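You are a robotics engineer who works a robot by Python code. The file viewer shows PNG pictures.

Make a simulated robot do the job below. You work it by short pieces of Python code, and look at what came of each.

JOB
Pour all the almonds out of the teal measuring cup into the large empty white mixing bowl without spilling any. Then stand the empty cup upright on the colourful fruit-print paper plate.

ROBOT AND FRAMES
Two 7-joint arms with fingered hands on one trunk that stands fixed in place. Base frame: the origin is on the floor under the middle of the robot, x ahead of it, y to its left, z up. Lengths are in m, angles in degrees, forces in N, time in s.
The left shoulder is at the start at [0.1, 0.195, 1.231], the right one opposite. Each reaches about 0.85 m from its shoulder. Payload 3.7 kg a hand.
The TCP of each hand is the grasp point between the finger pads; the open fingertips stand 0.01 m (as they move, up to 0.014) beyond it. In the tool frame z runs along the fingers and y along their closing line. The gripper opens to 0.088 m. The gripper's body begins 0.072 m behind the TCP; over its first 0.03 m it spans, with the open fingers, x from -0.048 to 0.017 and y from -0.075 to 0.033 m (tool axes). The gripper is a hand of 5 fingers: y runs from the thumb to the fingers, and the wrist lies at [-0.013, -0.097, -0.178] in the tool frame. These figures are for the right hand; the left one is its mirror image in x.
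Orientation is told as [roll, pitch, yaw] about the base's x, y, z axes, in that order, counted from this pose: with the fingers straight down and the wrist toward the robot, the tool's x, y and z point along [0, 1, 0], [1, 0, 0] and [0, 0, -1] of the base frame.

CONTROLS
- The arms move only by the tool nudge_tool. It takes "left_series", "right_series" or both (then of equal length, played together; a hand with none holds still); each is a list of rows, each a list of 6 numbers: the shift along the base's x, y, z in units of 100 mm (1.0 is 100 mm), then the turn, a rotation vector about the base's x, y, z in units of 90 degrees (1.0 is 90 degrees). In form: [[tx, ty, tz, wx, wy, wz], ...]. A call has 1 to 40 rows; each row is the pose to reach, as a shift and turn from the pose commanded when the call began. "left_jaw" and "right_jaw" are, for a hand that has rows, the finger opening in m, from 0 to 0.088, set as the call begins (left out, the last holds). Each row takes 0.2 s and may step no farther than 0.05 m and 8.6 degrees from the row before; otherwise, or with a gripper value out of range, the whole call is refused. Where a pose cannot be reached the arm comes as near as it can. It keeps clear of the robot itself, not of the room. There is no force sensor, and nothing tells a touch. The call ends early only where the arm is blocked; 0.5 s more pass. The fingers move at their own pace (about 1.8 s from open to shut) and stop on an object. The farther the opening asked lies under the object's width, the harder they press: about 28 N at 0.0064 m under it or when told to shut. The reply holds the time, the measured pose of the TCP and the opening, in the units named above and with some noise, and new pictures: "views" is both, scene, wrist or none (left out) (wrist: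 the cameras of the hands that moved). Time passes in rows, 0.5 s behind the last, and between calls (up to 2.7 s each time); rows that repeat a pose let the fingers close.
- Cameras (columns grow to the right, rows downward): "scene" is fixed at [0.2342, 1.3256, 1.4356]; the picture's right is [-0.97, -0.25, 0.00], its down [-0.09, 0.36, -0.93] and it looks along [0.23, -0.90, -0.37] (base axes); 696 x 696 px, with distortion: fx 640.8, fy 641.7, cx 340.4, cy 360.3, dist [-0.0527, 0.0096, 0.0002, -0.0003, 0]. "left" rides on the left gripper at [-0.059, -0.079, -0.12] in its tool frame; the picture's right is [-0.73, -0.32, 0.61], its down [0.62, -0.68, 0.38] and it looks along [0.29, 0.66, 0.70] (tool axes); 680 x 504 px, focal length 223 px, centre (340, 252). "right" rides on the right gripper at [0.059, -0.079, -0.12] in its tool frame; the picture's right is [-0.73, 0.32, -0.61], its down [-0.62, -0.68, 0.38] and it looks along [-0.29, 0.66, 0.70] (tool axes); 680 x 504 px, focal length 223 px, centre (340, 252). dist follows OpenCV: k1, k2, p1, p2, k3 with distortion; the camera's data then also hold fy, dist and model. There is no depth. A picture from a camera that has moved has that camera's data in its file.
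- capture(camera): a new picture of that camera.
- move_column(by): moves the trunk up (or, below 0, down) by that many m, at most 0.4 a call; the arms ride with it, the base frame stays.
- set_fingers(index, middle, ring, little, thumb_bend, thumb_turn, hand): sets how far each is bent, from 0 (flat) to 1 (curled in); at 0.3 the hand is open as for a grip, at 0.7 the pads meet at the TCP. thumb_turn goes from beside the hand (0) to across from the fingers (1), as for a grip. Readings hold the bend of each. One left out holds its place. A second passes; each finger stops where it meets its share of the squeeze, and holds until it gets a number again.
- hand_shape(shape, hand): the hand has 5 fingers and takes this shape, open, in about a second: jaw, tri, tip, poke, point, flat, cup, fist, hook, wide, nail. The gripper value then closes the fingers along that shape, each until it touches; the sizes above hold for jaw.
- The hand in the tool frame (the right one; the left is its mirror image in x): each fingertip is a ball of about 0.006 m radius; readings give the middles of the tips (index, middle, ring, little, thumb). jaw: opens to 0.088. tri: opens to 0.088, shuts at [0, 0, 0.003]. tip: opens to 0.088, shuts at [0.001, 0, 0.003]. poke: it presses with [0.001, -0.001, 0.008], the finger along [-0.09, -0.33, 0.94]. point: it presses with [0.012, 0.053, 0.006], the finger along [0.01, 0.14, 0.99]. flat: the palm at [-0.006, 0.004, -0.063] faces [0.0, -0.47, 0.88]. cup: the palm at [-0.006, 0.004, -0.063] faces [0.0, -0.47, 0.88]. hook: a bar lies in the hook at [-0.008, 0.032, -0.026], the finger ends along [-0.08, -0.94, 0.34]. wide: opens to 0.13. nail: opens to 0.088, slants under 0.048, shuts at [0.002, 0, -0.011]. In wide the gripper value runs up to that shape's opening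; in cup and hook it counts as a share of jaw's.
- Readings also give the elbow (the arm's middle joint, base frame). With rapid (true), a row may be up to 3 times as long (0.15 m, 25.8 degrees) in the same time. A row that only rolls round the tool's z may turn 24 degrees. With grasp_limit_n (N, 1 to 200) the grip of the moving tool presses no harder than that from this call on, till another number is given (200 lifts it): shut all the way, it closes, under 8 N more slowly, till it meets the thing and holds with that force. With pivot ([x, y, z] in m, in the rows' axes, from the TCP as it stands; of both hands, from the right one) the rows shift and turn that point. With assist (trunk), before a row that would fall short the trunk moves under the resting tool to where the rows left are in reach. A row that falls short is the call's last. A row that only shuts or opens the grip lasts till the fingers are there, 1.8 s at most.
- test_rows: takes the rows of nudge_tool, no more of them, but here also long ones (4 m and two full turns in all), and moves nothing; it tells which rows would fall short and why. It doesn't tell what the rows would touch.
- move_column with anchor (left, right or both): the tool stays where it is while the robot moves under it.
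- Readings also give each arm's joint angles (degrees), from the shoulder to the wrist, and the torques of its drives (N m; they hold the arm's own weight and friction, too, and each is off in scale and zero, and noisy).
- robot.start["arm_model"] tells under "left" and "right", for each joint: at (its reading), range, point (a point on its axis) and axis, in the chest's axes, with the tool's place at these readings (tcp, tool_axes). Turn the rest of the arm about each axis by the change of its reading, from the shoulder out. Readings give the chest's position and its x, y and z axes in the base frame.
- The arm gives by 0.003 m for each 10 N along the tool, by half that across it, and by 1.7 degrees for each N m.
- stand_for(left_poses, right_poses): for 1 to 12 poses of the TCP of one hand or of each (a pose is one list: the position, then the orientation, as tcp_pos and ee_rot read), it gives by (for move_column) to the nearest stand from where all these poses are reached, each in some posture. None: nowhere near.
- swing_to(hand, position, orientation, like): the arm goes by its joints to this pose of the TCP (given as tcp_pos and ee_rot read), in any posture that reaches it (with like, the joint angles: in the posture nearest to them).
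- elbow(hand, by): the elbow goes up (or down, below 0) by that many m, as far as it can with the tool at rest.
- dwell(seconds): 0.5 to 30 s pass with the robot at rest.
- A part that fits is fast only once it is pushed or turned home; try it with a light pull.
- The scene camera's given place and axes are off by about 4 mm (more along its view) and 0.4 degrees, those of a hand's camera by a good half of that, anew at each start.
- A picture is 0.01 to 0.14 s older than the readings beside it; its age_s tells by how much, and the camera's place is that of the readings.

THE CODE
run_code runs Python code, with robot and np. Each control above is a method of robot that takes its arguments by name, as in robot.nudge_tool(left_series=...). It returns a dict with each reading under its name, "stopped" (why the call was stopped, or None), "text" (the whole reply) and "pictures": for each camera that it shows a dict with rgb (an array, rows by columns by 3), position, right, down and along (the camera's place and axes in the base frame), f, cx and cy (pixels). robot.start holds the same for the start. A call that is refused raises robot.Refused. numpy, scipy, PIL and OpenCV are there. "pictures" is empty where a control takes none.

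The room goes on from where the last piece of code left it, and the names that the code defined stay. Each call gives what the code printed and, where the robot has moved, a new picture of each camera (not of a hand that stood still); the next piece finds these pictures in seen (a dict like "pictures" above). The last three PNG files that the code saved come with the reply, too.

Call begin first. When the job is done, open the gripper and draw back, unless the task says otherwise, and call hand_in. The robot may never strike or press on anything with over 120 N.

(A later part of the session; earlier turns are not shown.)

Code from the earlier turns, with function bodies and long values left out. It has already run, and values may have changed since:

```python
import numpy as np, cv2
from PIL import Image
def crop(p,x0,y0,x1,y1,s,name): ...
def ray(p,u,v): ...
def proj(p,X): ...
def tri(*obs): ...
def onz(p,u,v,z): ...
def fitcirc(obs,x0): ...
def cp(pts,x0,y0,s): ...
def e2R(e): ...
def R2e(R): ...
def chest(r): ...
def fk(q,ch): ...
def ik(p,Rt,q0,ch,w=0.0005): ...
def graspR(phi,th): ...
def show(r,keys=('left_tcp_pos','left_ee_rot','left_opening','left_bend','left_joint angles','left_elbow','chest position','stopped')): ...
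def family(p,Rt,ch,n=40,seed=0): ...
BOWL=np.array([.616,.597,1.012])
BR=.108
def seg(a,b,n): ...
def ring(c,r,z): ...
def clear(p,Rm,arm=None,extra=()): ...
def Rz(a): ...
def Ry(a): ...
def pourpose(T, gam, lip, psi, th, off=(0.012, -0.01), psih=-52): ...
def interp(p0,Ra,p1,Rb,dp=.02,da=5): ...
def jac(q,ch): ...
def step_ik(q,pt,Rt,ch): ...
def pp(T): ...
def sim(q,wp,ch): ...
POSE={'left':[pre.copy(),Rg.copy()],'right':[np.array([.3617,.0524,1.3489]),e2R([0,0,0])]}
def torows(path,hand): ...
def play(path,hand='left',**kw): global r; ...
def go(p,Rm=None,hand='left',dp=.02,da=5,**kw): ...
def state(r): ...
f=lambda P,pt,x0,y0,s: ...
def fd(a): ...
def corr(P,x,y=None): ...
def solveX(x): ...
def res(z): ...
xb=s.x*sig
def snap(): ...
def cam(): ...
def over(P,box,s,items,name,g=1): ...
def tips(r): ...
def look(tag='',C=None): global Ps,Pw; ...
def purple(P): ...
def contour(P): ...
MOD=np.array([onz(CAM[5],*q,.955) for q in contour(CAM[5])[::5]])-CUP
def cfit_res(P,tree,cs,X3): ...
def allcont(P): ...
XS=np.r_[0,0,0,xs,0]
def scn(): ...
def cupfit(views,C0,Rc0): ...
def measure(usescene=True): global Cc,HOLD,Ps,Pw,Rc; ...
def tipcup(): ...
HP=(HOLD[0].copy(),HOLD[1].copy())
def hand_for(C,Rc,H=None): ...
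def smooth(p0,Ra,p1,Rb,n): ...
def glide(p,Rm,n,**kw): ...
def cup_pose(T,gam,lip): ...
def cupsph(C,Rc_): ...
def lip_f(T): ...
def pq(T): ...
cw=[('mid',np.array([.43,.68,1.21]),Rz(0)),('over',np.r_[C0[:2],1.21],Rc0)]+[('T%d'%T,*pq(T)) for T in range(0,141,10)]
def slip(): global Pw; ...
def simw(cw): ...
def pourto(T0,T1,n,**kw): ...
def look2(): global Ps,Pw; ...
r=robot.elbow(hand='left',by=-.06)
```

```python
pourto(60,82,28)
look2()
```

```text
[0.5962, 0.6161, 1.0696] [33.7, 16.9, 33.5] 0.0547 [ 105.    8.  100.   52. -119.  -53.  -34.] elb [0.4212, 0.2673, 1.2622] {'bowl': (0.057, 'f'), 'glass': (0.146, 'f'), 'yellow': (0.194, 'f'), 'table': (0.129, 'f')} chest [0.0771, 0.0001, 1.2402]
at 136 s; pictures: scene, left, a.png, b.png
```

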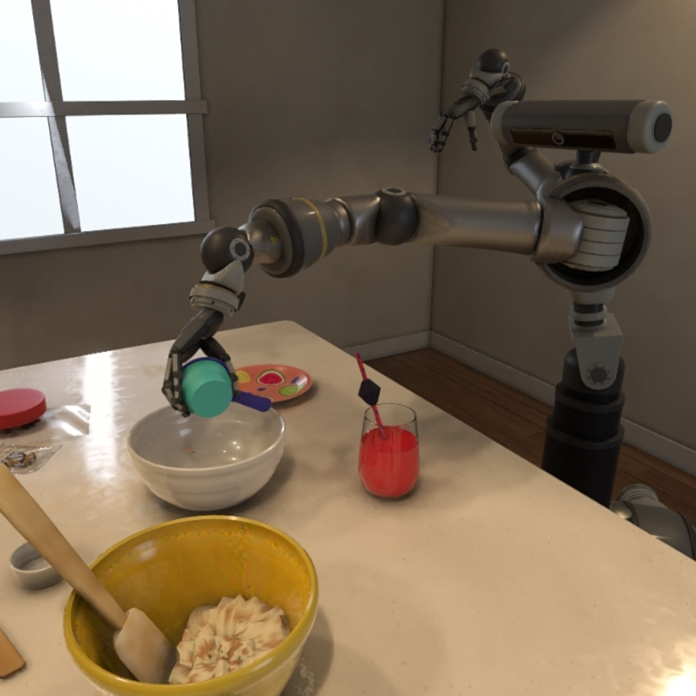

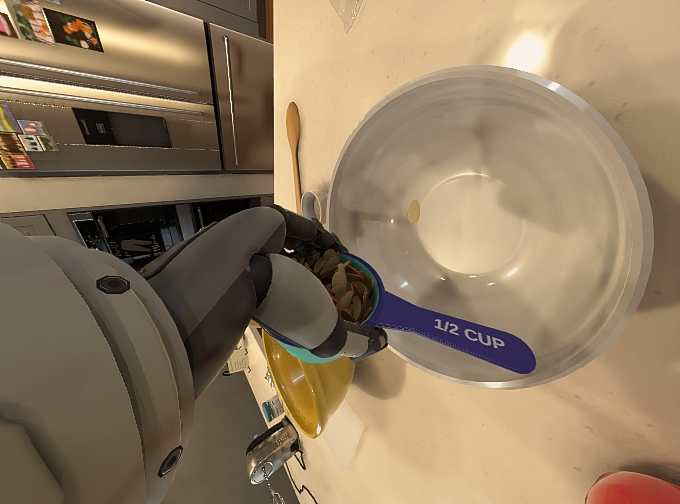

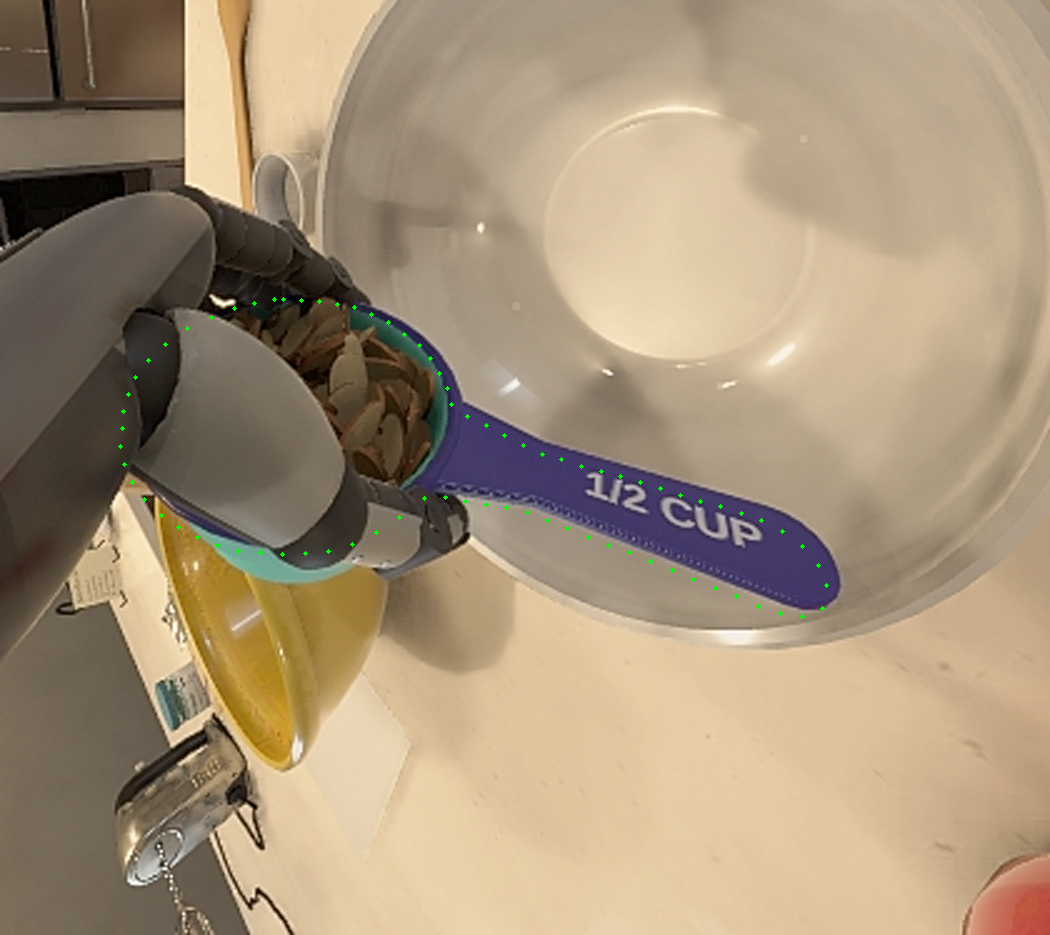

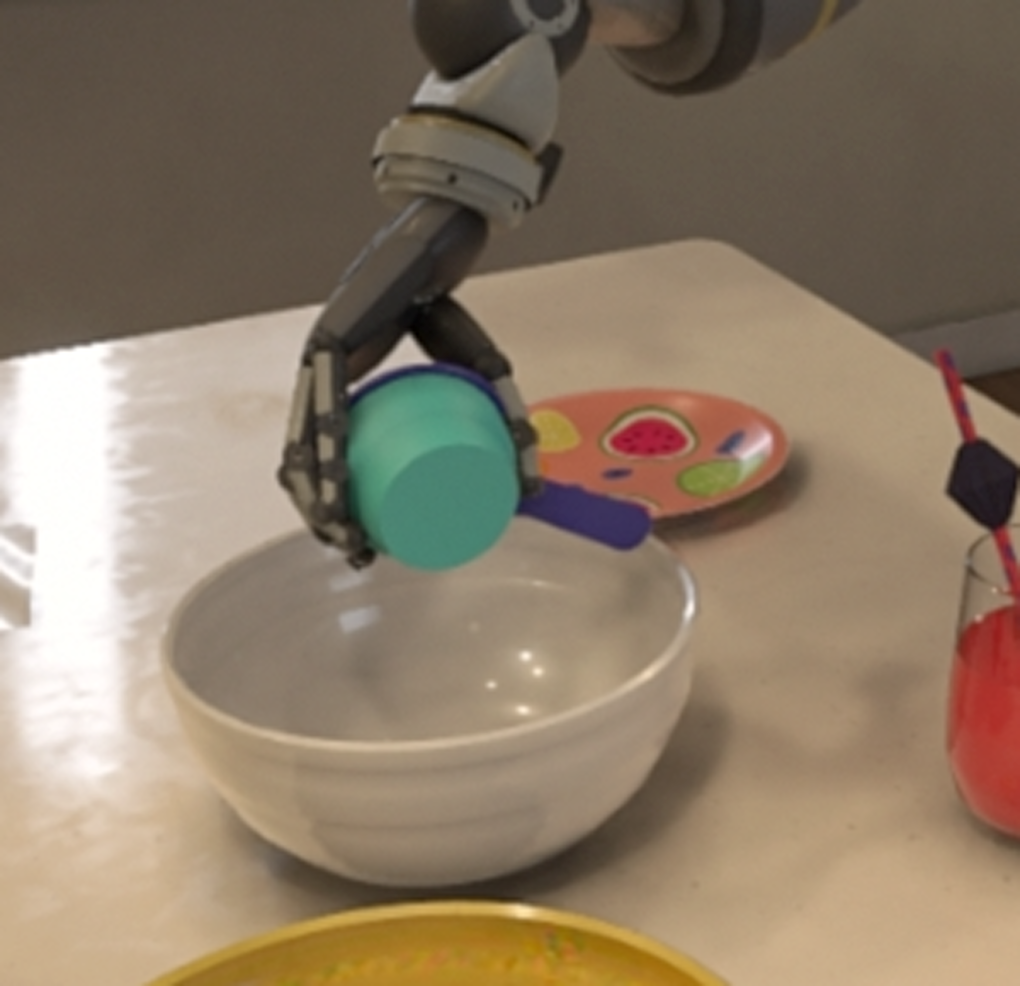

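```python
pourto(82,97,30)
r=robot.dwell(seconds=1)
look2()
```

```text
[0.606, 0.6098, 1.0701] [49.6, 18.9, 24.8] 0.0547 [ 101.    0.   97.   58. -120.  -43.  -47.] elb [0.4272, 0.2261, 1.2438] {'bowl': (0.061, 'f'), 'glass': (0.153, 'f'), 'yellow': (0.217, 'f'), 'table': (0.127, 'f')} chest [0.0773, -0.0, 1.2401]
at 145 s; pictures: scene, left, a.png, b.png
```

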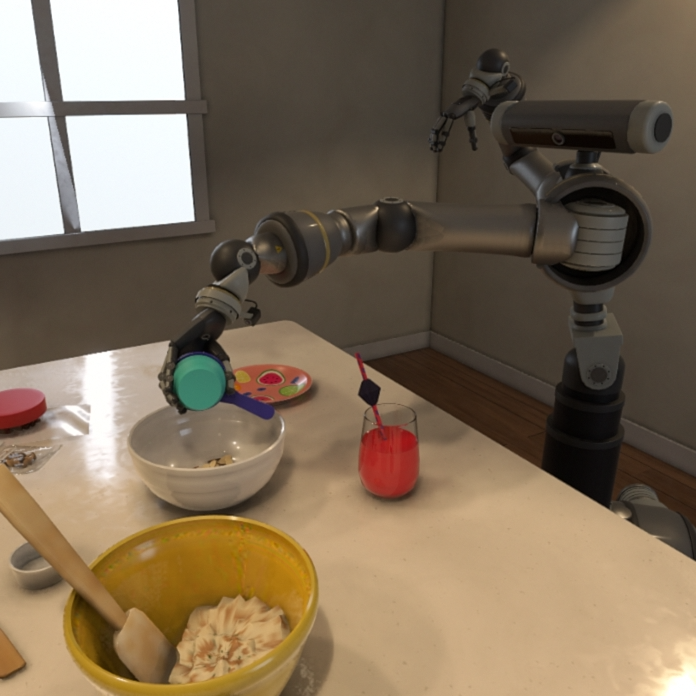

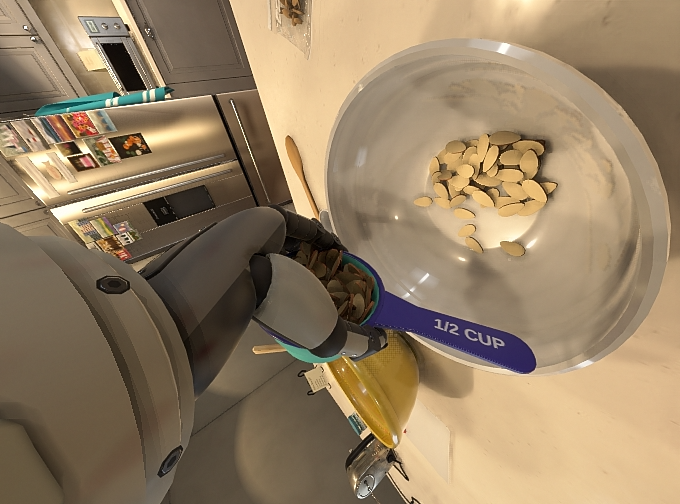

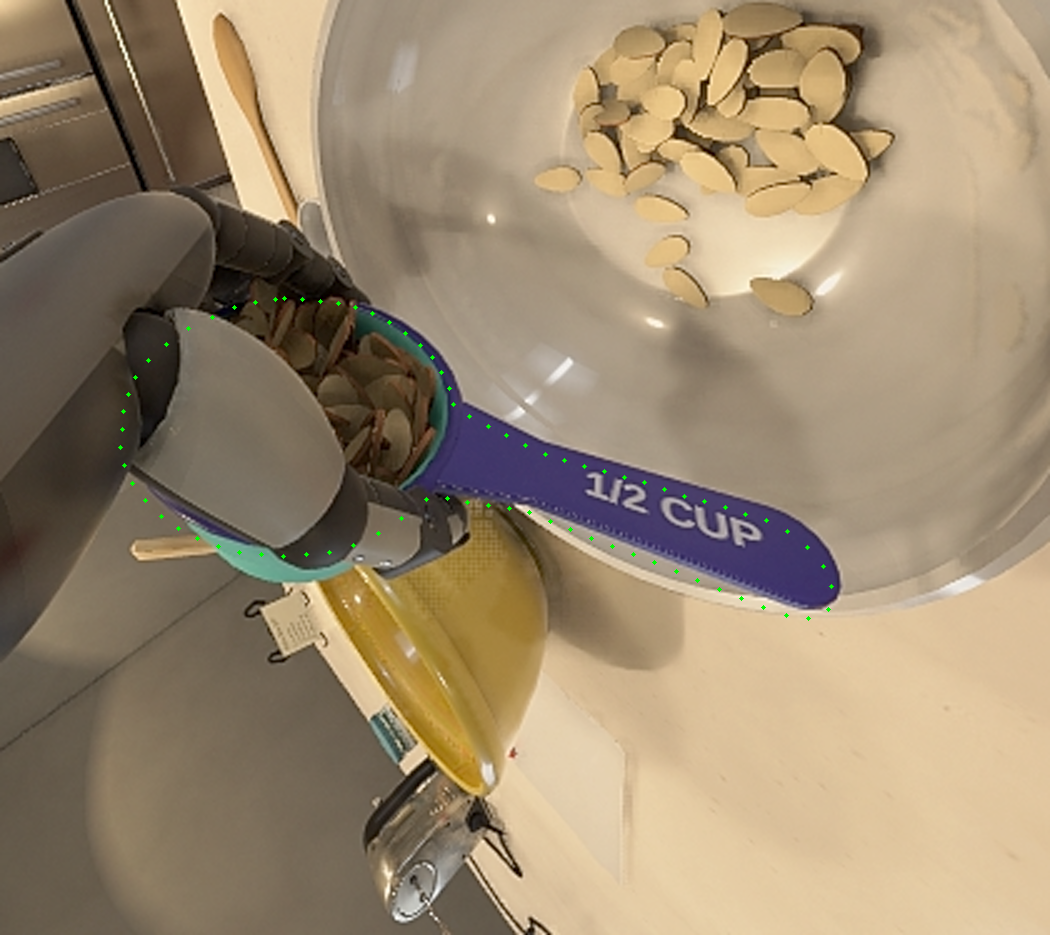

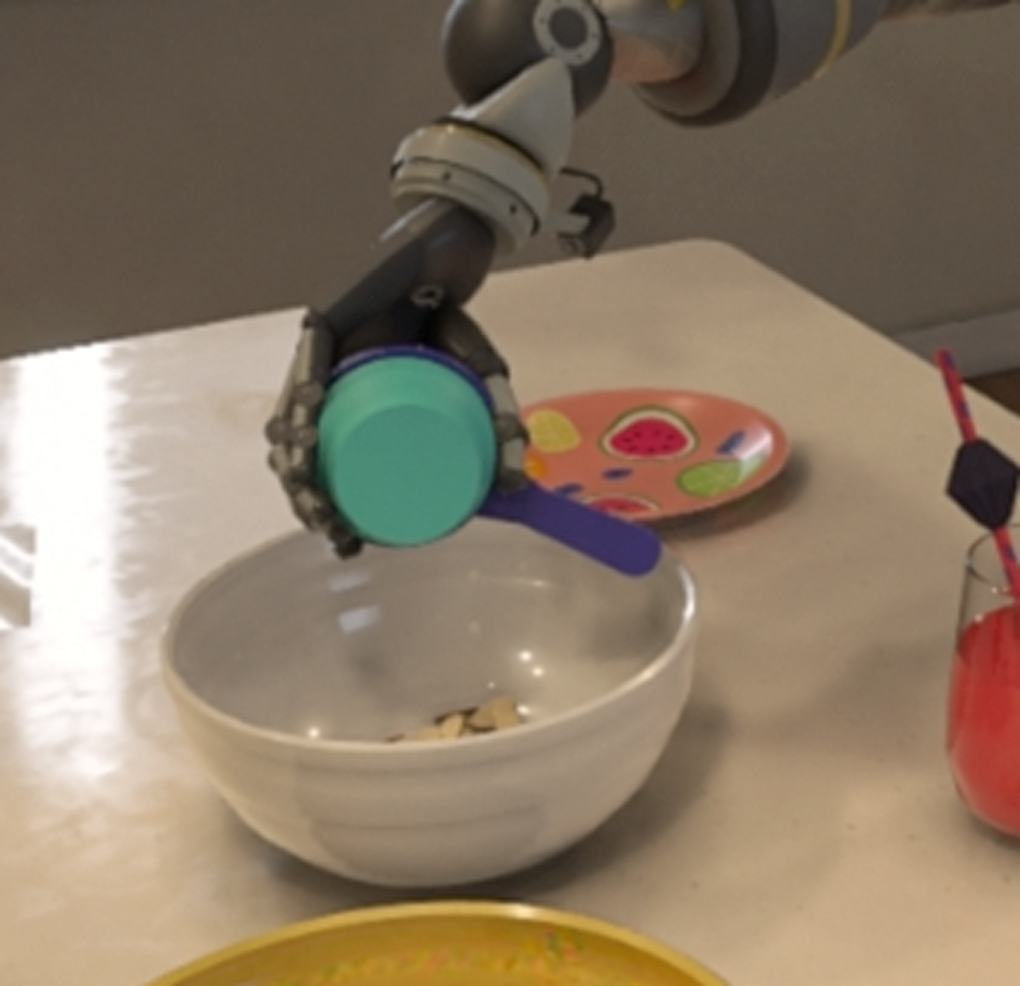

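```python
pourto(97,117,36)
r=robot.dwell(seconds=1)
look2()
```

```text
[0.6129, 0.599, 1.0712] [70.5, 19.1, 20.9] 0.0547 [ 101.   -8.  105.   69. -146.  -22.  -39.] elb [0.434, 0.1789, 1.2367] {'bowl': (0.054, 'f'), 'glass': (0.147, 'cam'), 'yellow': (0.241, 'f'), 'table': (0.128, 'f')} chest [0.0771, -0.0009, 1.238]
at 157 s; pictures: scene, left, a.png, b.png
```

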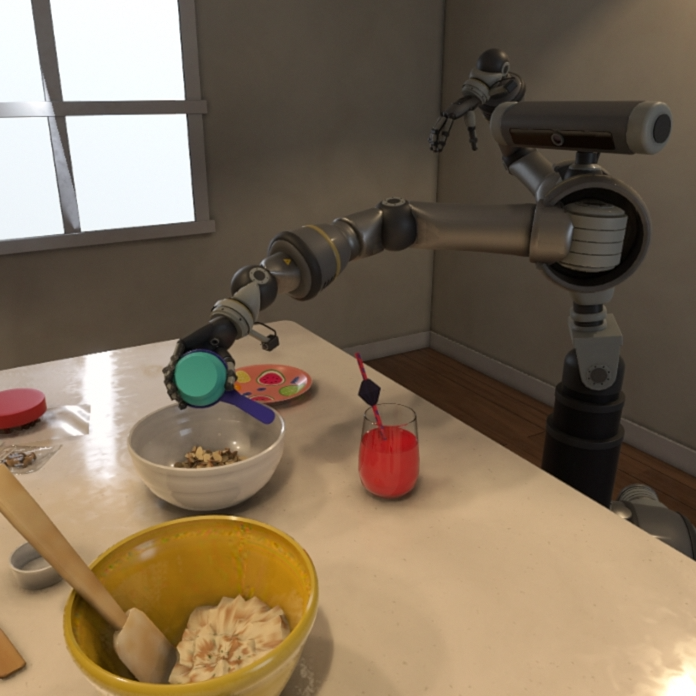

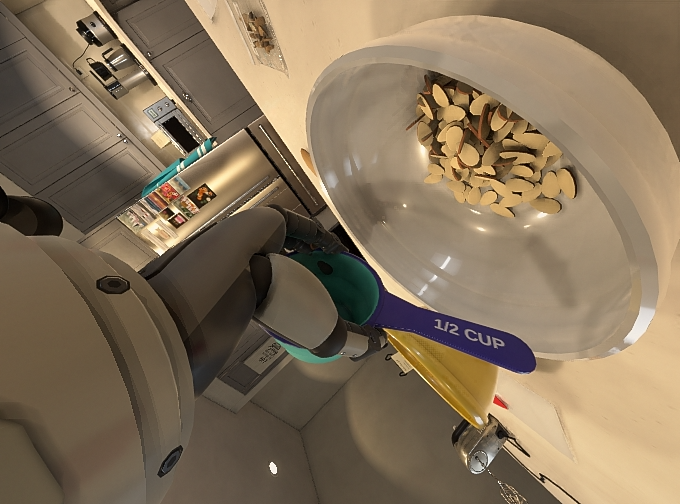

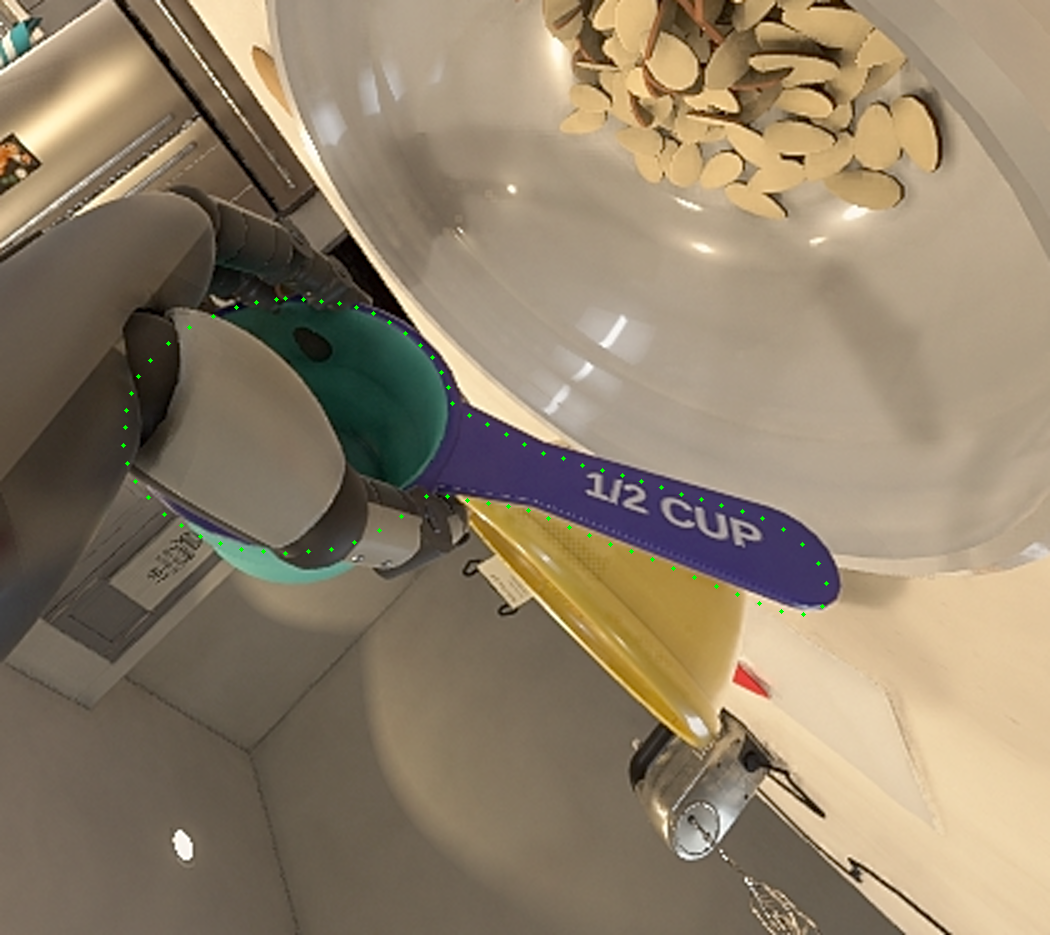

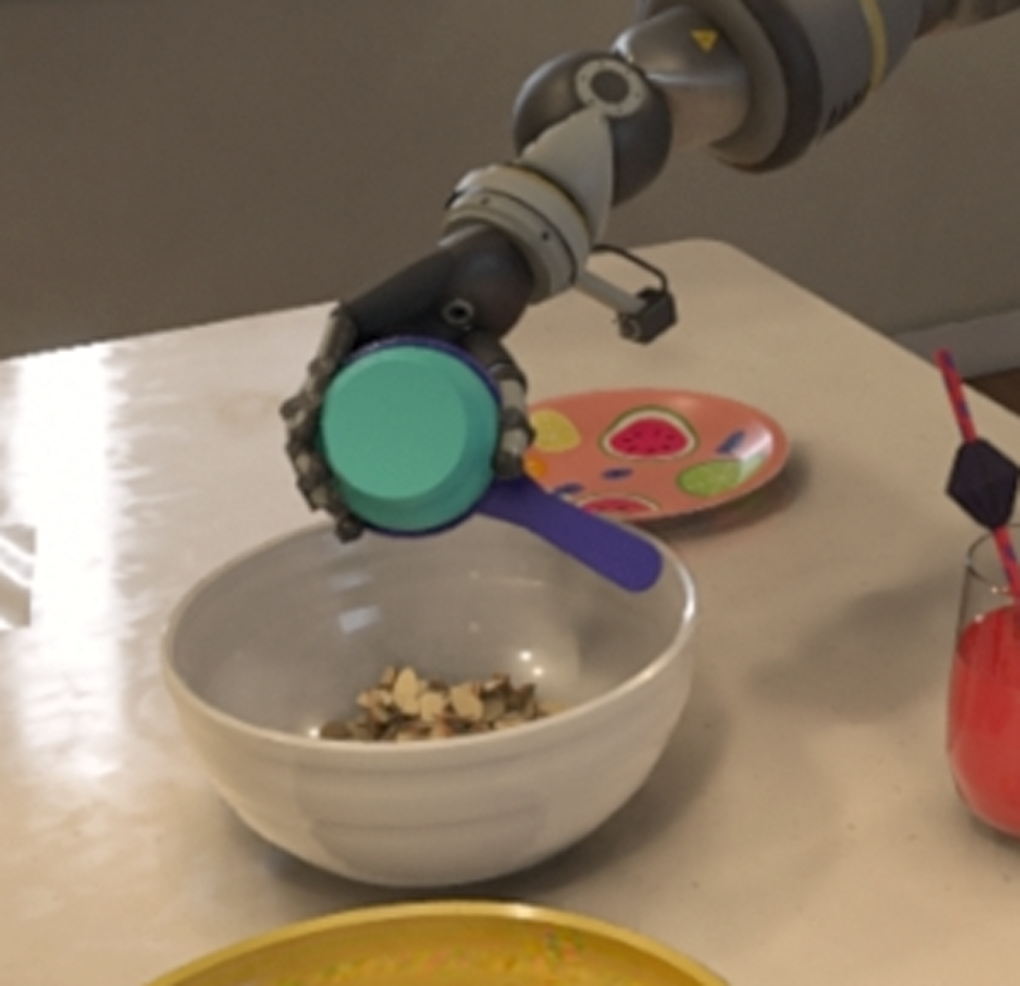

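```python
P117=Pw
r=robot.elbow(hand='left',by=-.06);state(r)
pourto(117,140,26)
r=robot.dwell(seconds=1.5)
look2()
def zoomcup(P,g=.5):
    im=cv2.resize(P['rgb'][200:345,265:410],None,fx=5,fy=5,interpolation=cv2.INTER_CUBIC);return (255*(im/255.)**g).astype(np.uint8)
Image.fromarray(np.hstack([zoomcup(P117),zoomcup(Pw)])).save('a.png')
```

```text
[0.6125, 0.5986, 1.0724] [70.4, 19.1, 21.0] 0.0547 [  89.   -9.   85.   69. -113.  -32.  -57.] elb [0.424, 0.1733, 1.1777] {'bowl': (0.055, 'f'), 'glass': (0.147, 'cam'), 'yellow': (0.241, 'f'), 'table': (0.129, 'f')} chest [0.0758, 0.0003, 1.2382]
[0.614, 0.5832, 1.08] [94.7, 16.9, 22.5] 0.0547 [ 52.   4.  30.  73. -80. -51. -52.] elb [0.3419, 0.2348, 1.0142] {'bowl': (0.033, 'cam'), 'glass': (0.134, 'fore'), 'yellow': (0.256, 'f'), 'table': (0.039, 'up')} chest [0.0758, 0.0005, 1.2385]
at 165 s; pictures: scene, left, b.png, a.png
```

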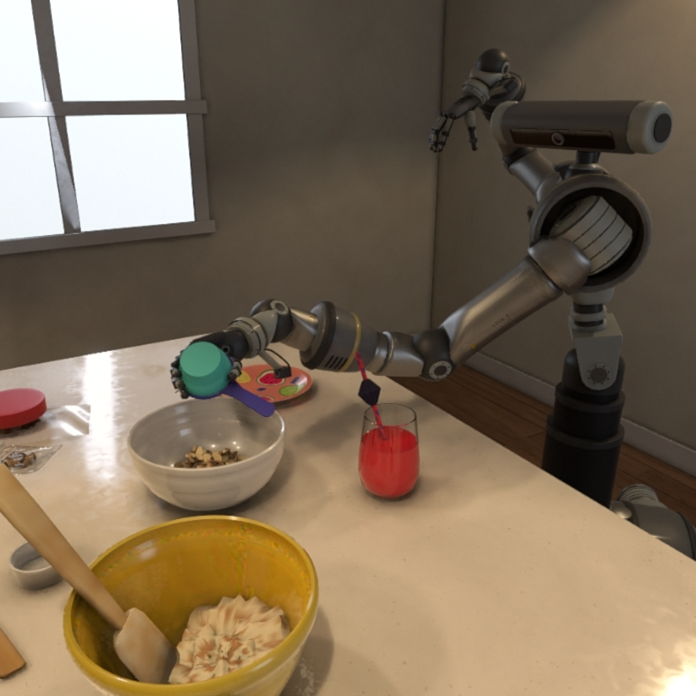

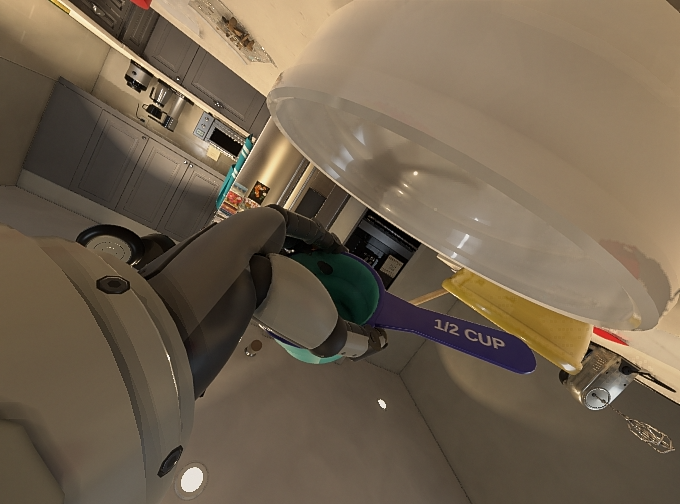

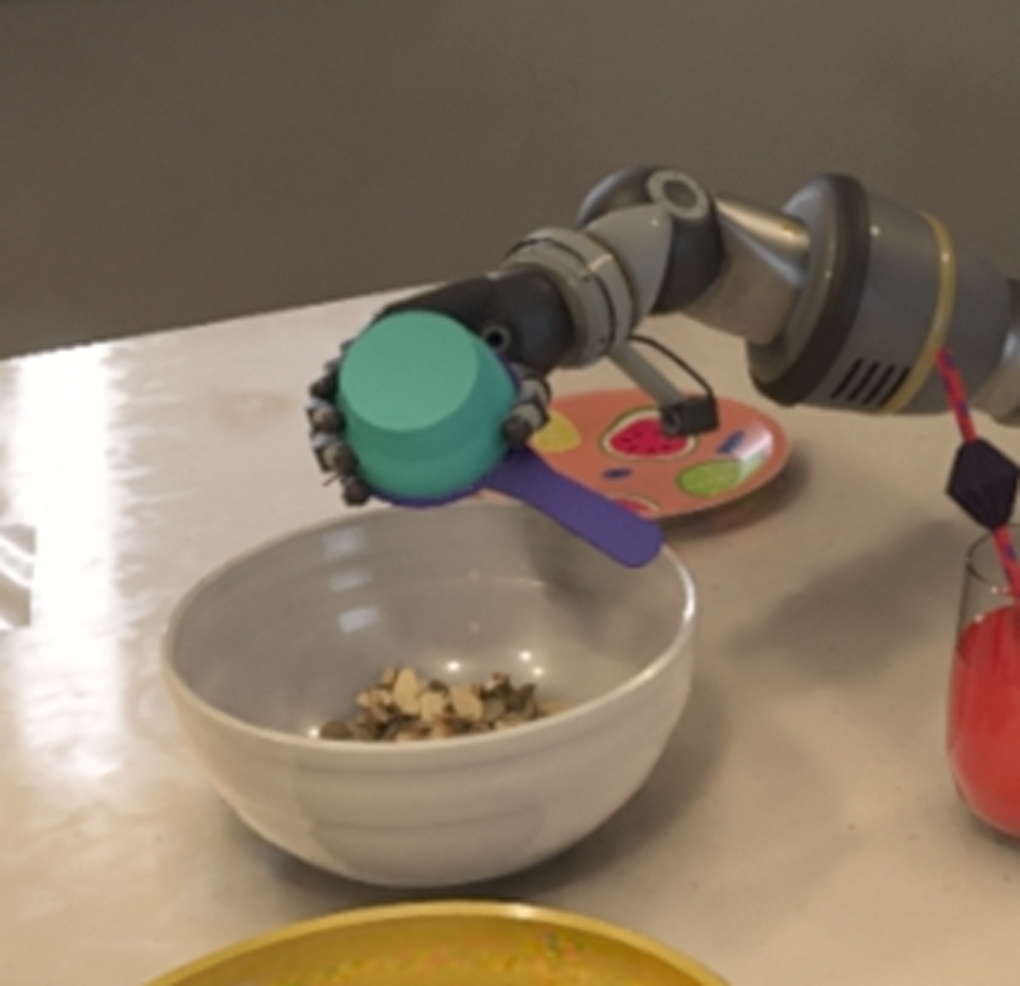

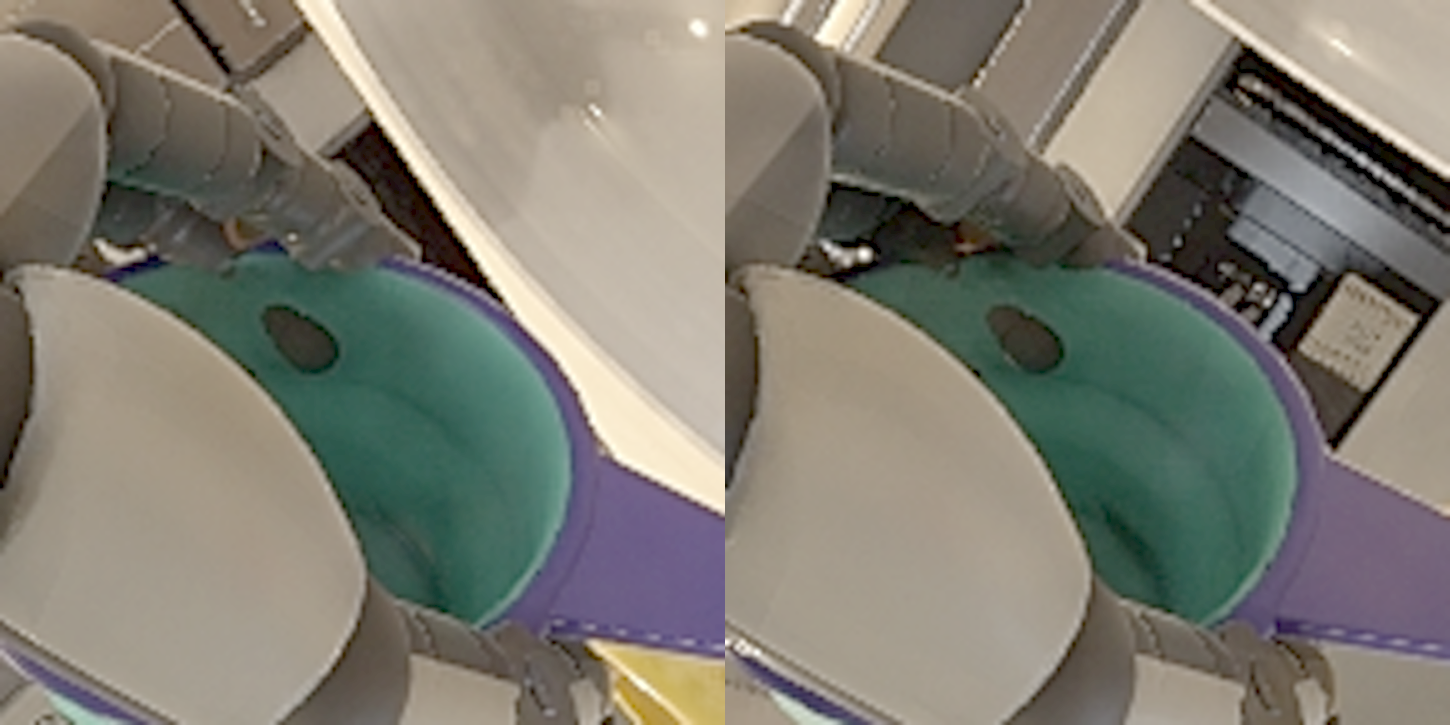

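```python
r=robot.elbow(hand='left',by=.10);state(r)
def avg(camn,n=5):
    Ps_=[robot.capture(camera=camn)['pictures'][camn] for i in range(n)]
    P=dict(Ps_[-1]);P['rgb']=np.mean([p['rgb'] for p in Ps_],0).round().astype(np.uint8);return corr(P,XS if camn=='scene' else xb[:6] if camn=='left' else np.zeros(6))
Ps=avg('scene');Pw=avg('left')
over(Ps,(160,335,240,415),11,[],'a.png',.6)
over(Pw,(280,215,360,285),12,[(tips(r)[:3],(255,0,0))],'b.png',.45)
```

```text
[0.6148, 0.5838, 1.0791] [94.7, 17.0, 22.5] 0.0547 [  76.  -14.   76.   73. -134.  -21.  -37.] elb [0.4029, 0.1433, 1.1103] {'bowl': (0.032, 'cam'), 'glass': (0.138, 'cam'), 'yellow': (0.256, 'f'), 'table': (0.095, 'cam')} chest [0.0763, 0.0003, 1.238]
at 167 s; pictures: scene, a.png, b.png
```

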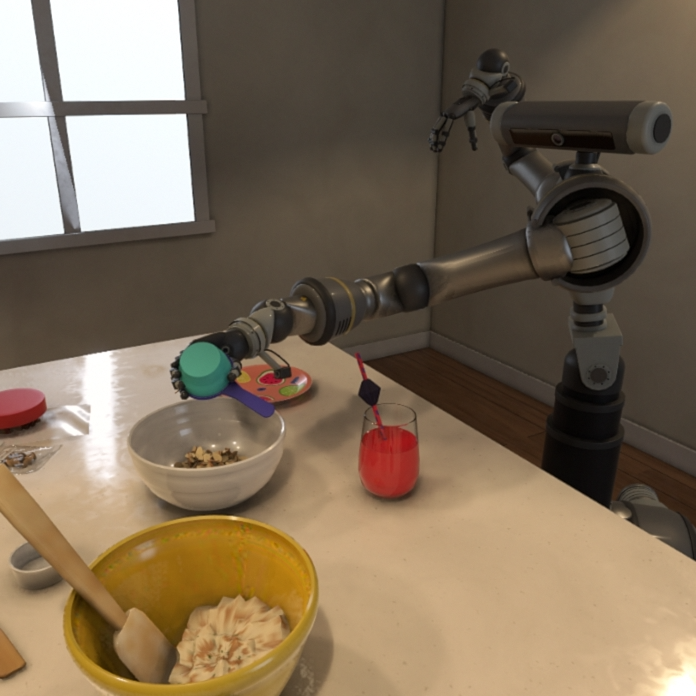

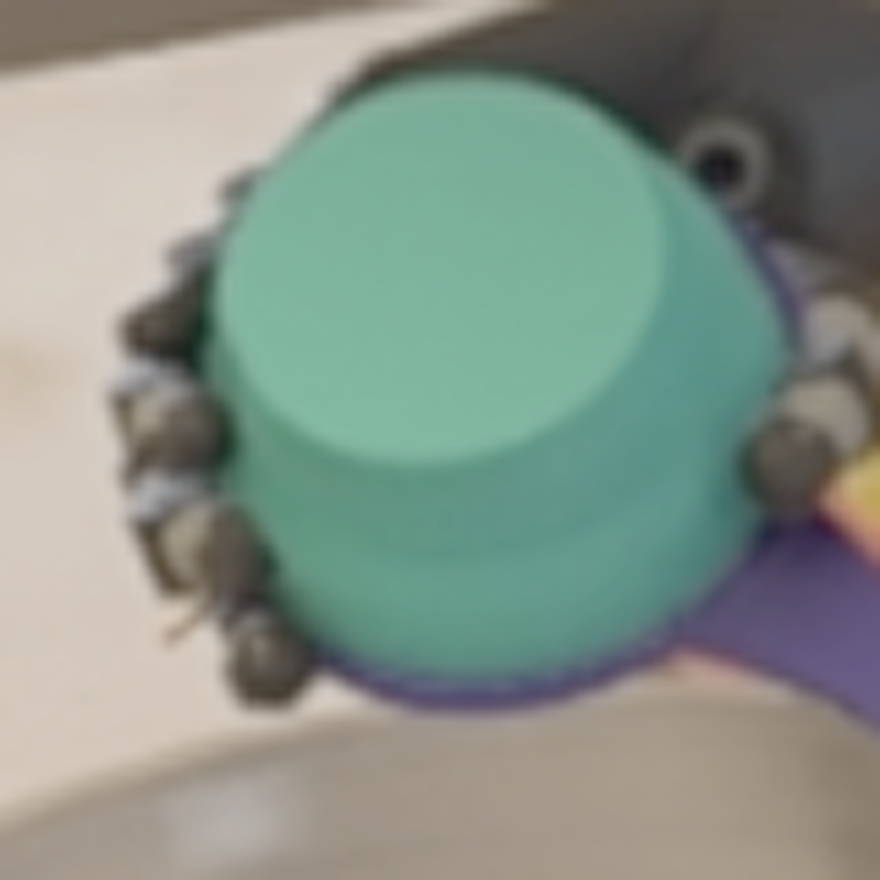

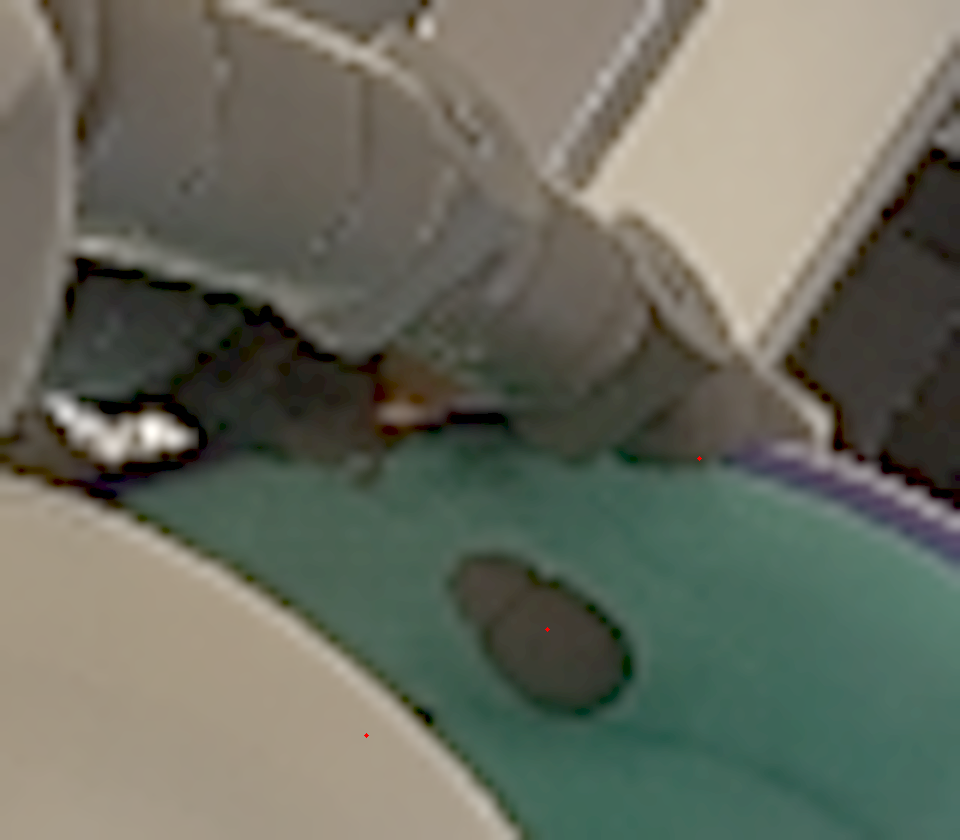

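```python
glide(POSE['left'][0]+[-.015,0,0],POSE['left'][1],5);state(r)
ims=[]
def pair():
    global Ps,Pw
    Ps=avg('scene',2);Pw=avg('left',2)
    a=cv2.resize(Ps['rgb'][330:420,160:260],None,fx=5,fy=5,interpolation=cv2.INTER_CUBIC);a=(255*(a/255.)**.6).astype(np.uint8)
    b=cv2.resize(Pw['rgb'][200:340,260:420],(500,438),interpolation=cv2.INTER_CUBIC);b=(255*(b/255.)**.5).astype(np.uint8)
    ims.append(np.vstack([a,b]))
for b in (.36,.30):
    r=robot.set_fingers(index=b,hand='left');print(r['left_bend'],r['left_fingertips']);pair()
Image.fromarray(np.hstack(ims)).save('a.png')
```

```text
[0.6001, 0.5842, 1.0786] [94.7, 17.0, 22.5] 0.0547 [  73.  -15.   73.   78. -125.  -20.  -45.] elb [0.397, 0.1367, 1.1004] {'bowl': (0.036, 'cam'), 'glass': (0.124, 'cam'), 'yellow': (0.249, 'f'), 'table': (0.094, 'cam')} chest [0.0772, 0.0002, 1.2395]
[0.37, 0.43, 0.41, 0.42, 0.45, 0.98] [[-0.0064, 0.0413, 0.0042], [0.0102, 0.0365, 0.0032], [0.0235, 0.0379, -0.001], [0.0362, 0.0393, -0.0106], [-0.0036, -0.031, 0.0031]]
[0.35, 0.43, 0.41, 0.4, 0.45, 0.97] [[-0.0057, 0.0453, 0.0033], [0.0102, 0.0365, 0.0032], [0.0232, 0.0382, 0.0006], [0.0363, 0.0398, -0.0122], [-0.0036, -0.031, 0.0031]]
at 171 s; pictures: scene, left, a.png
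```

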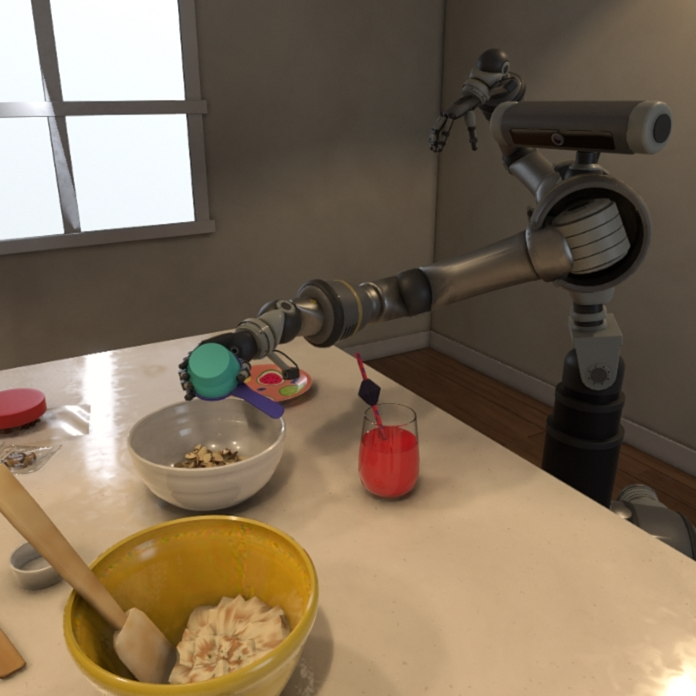

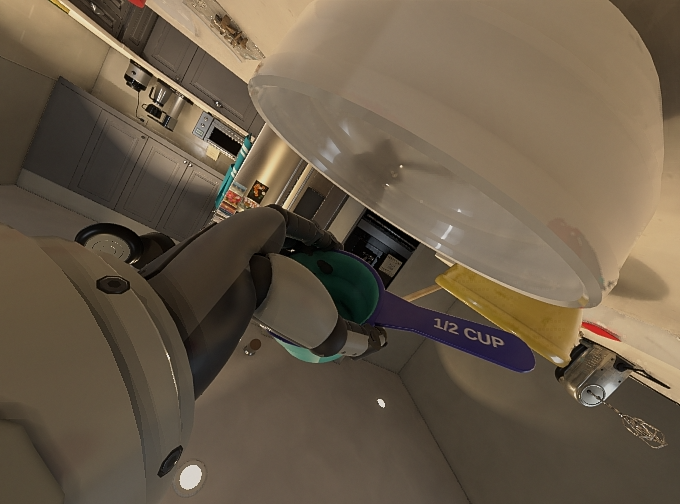

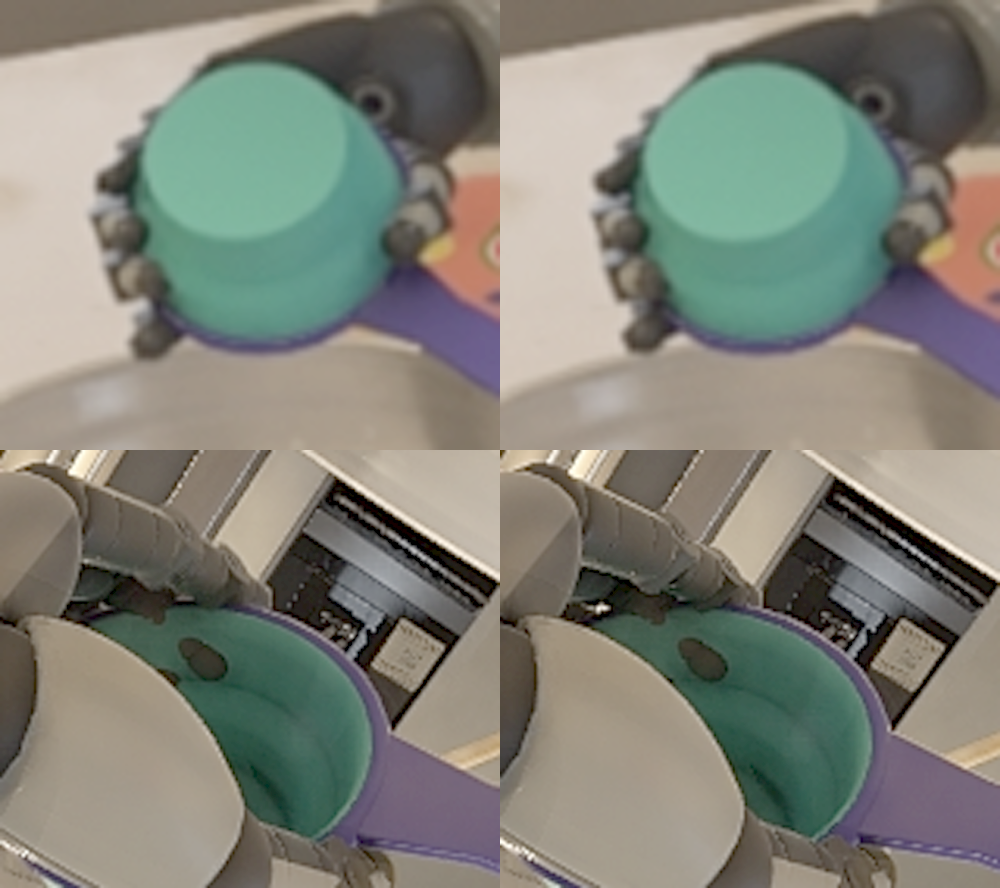

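```python
ims=[]
r=robot.set_fingers(index=.17,hand='left');print(r['left_bend'],r['left_fingertips']);r=robot.dwell(seconds=1);pair()
over(Pw,(270,195,370,295),9,[(tips(r)[:4],(255,0,0))],'b.png',.45)
r=robot.set_fingers(index=.33,hand='left')
r=robot.set_fingers(index=.41,hand='left');print(r['left_bend'],r['left_fingertips']);pair()
Image.fromarray(np.hstack(ims)).save('a.png')
```

```text
[0.22, 0.43, 0.42, 0.44, 0.45, 0.97] [[-0.0061, 0.0587, -0.0015], [0.0102, 0.0365, 0.0032], [0.0226, 0.038, -0.0013], [0.036, 0.0376, -0.0114], [-0.0036, -0.031, 0.0031]]
[0.39, 0.43, 0.42, 0.44, 0.45, 0.97] [[-0.0048, 0.0403, 0.0038], [0.0098, 0.036, 0.0036], [0.0236, 0.0368, 0.0016], [0.0356, 0.0383, -0.0106], [-0.0036, -0.031, 0.0031]]
at 175 s; pictures: scene, left, b.png, a.png
```

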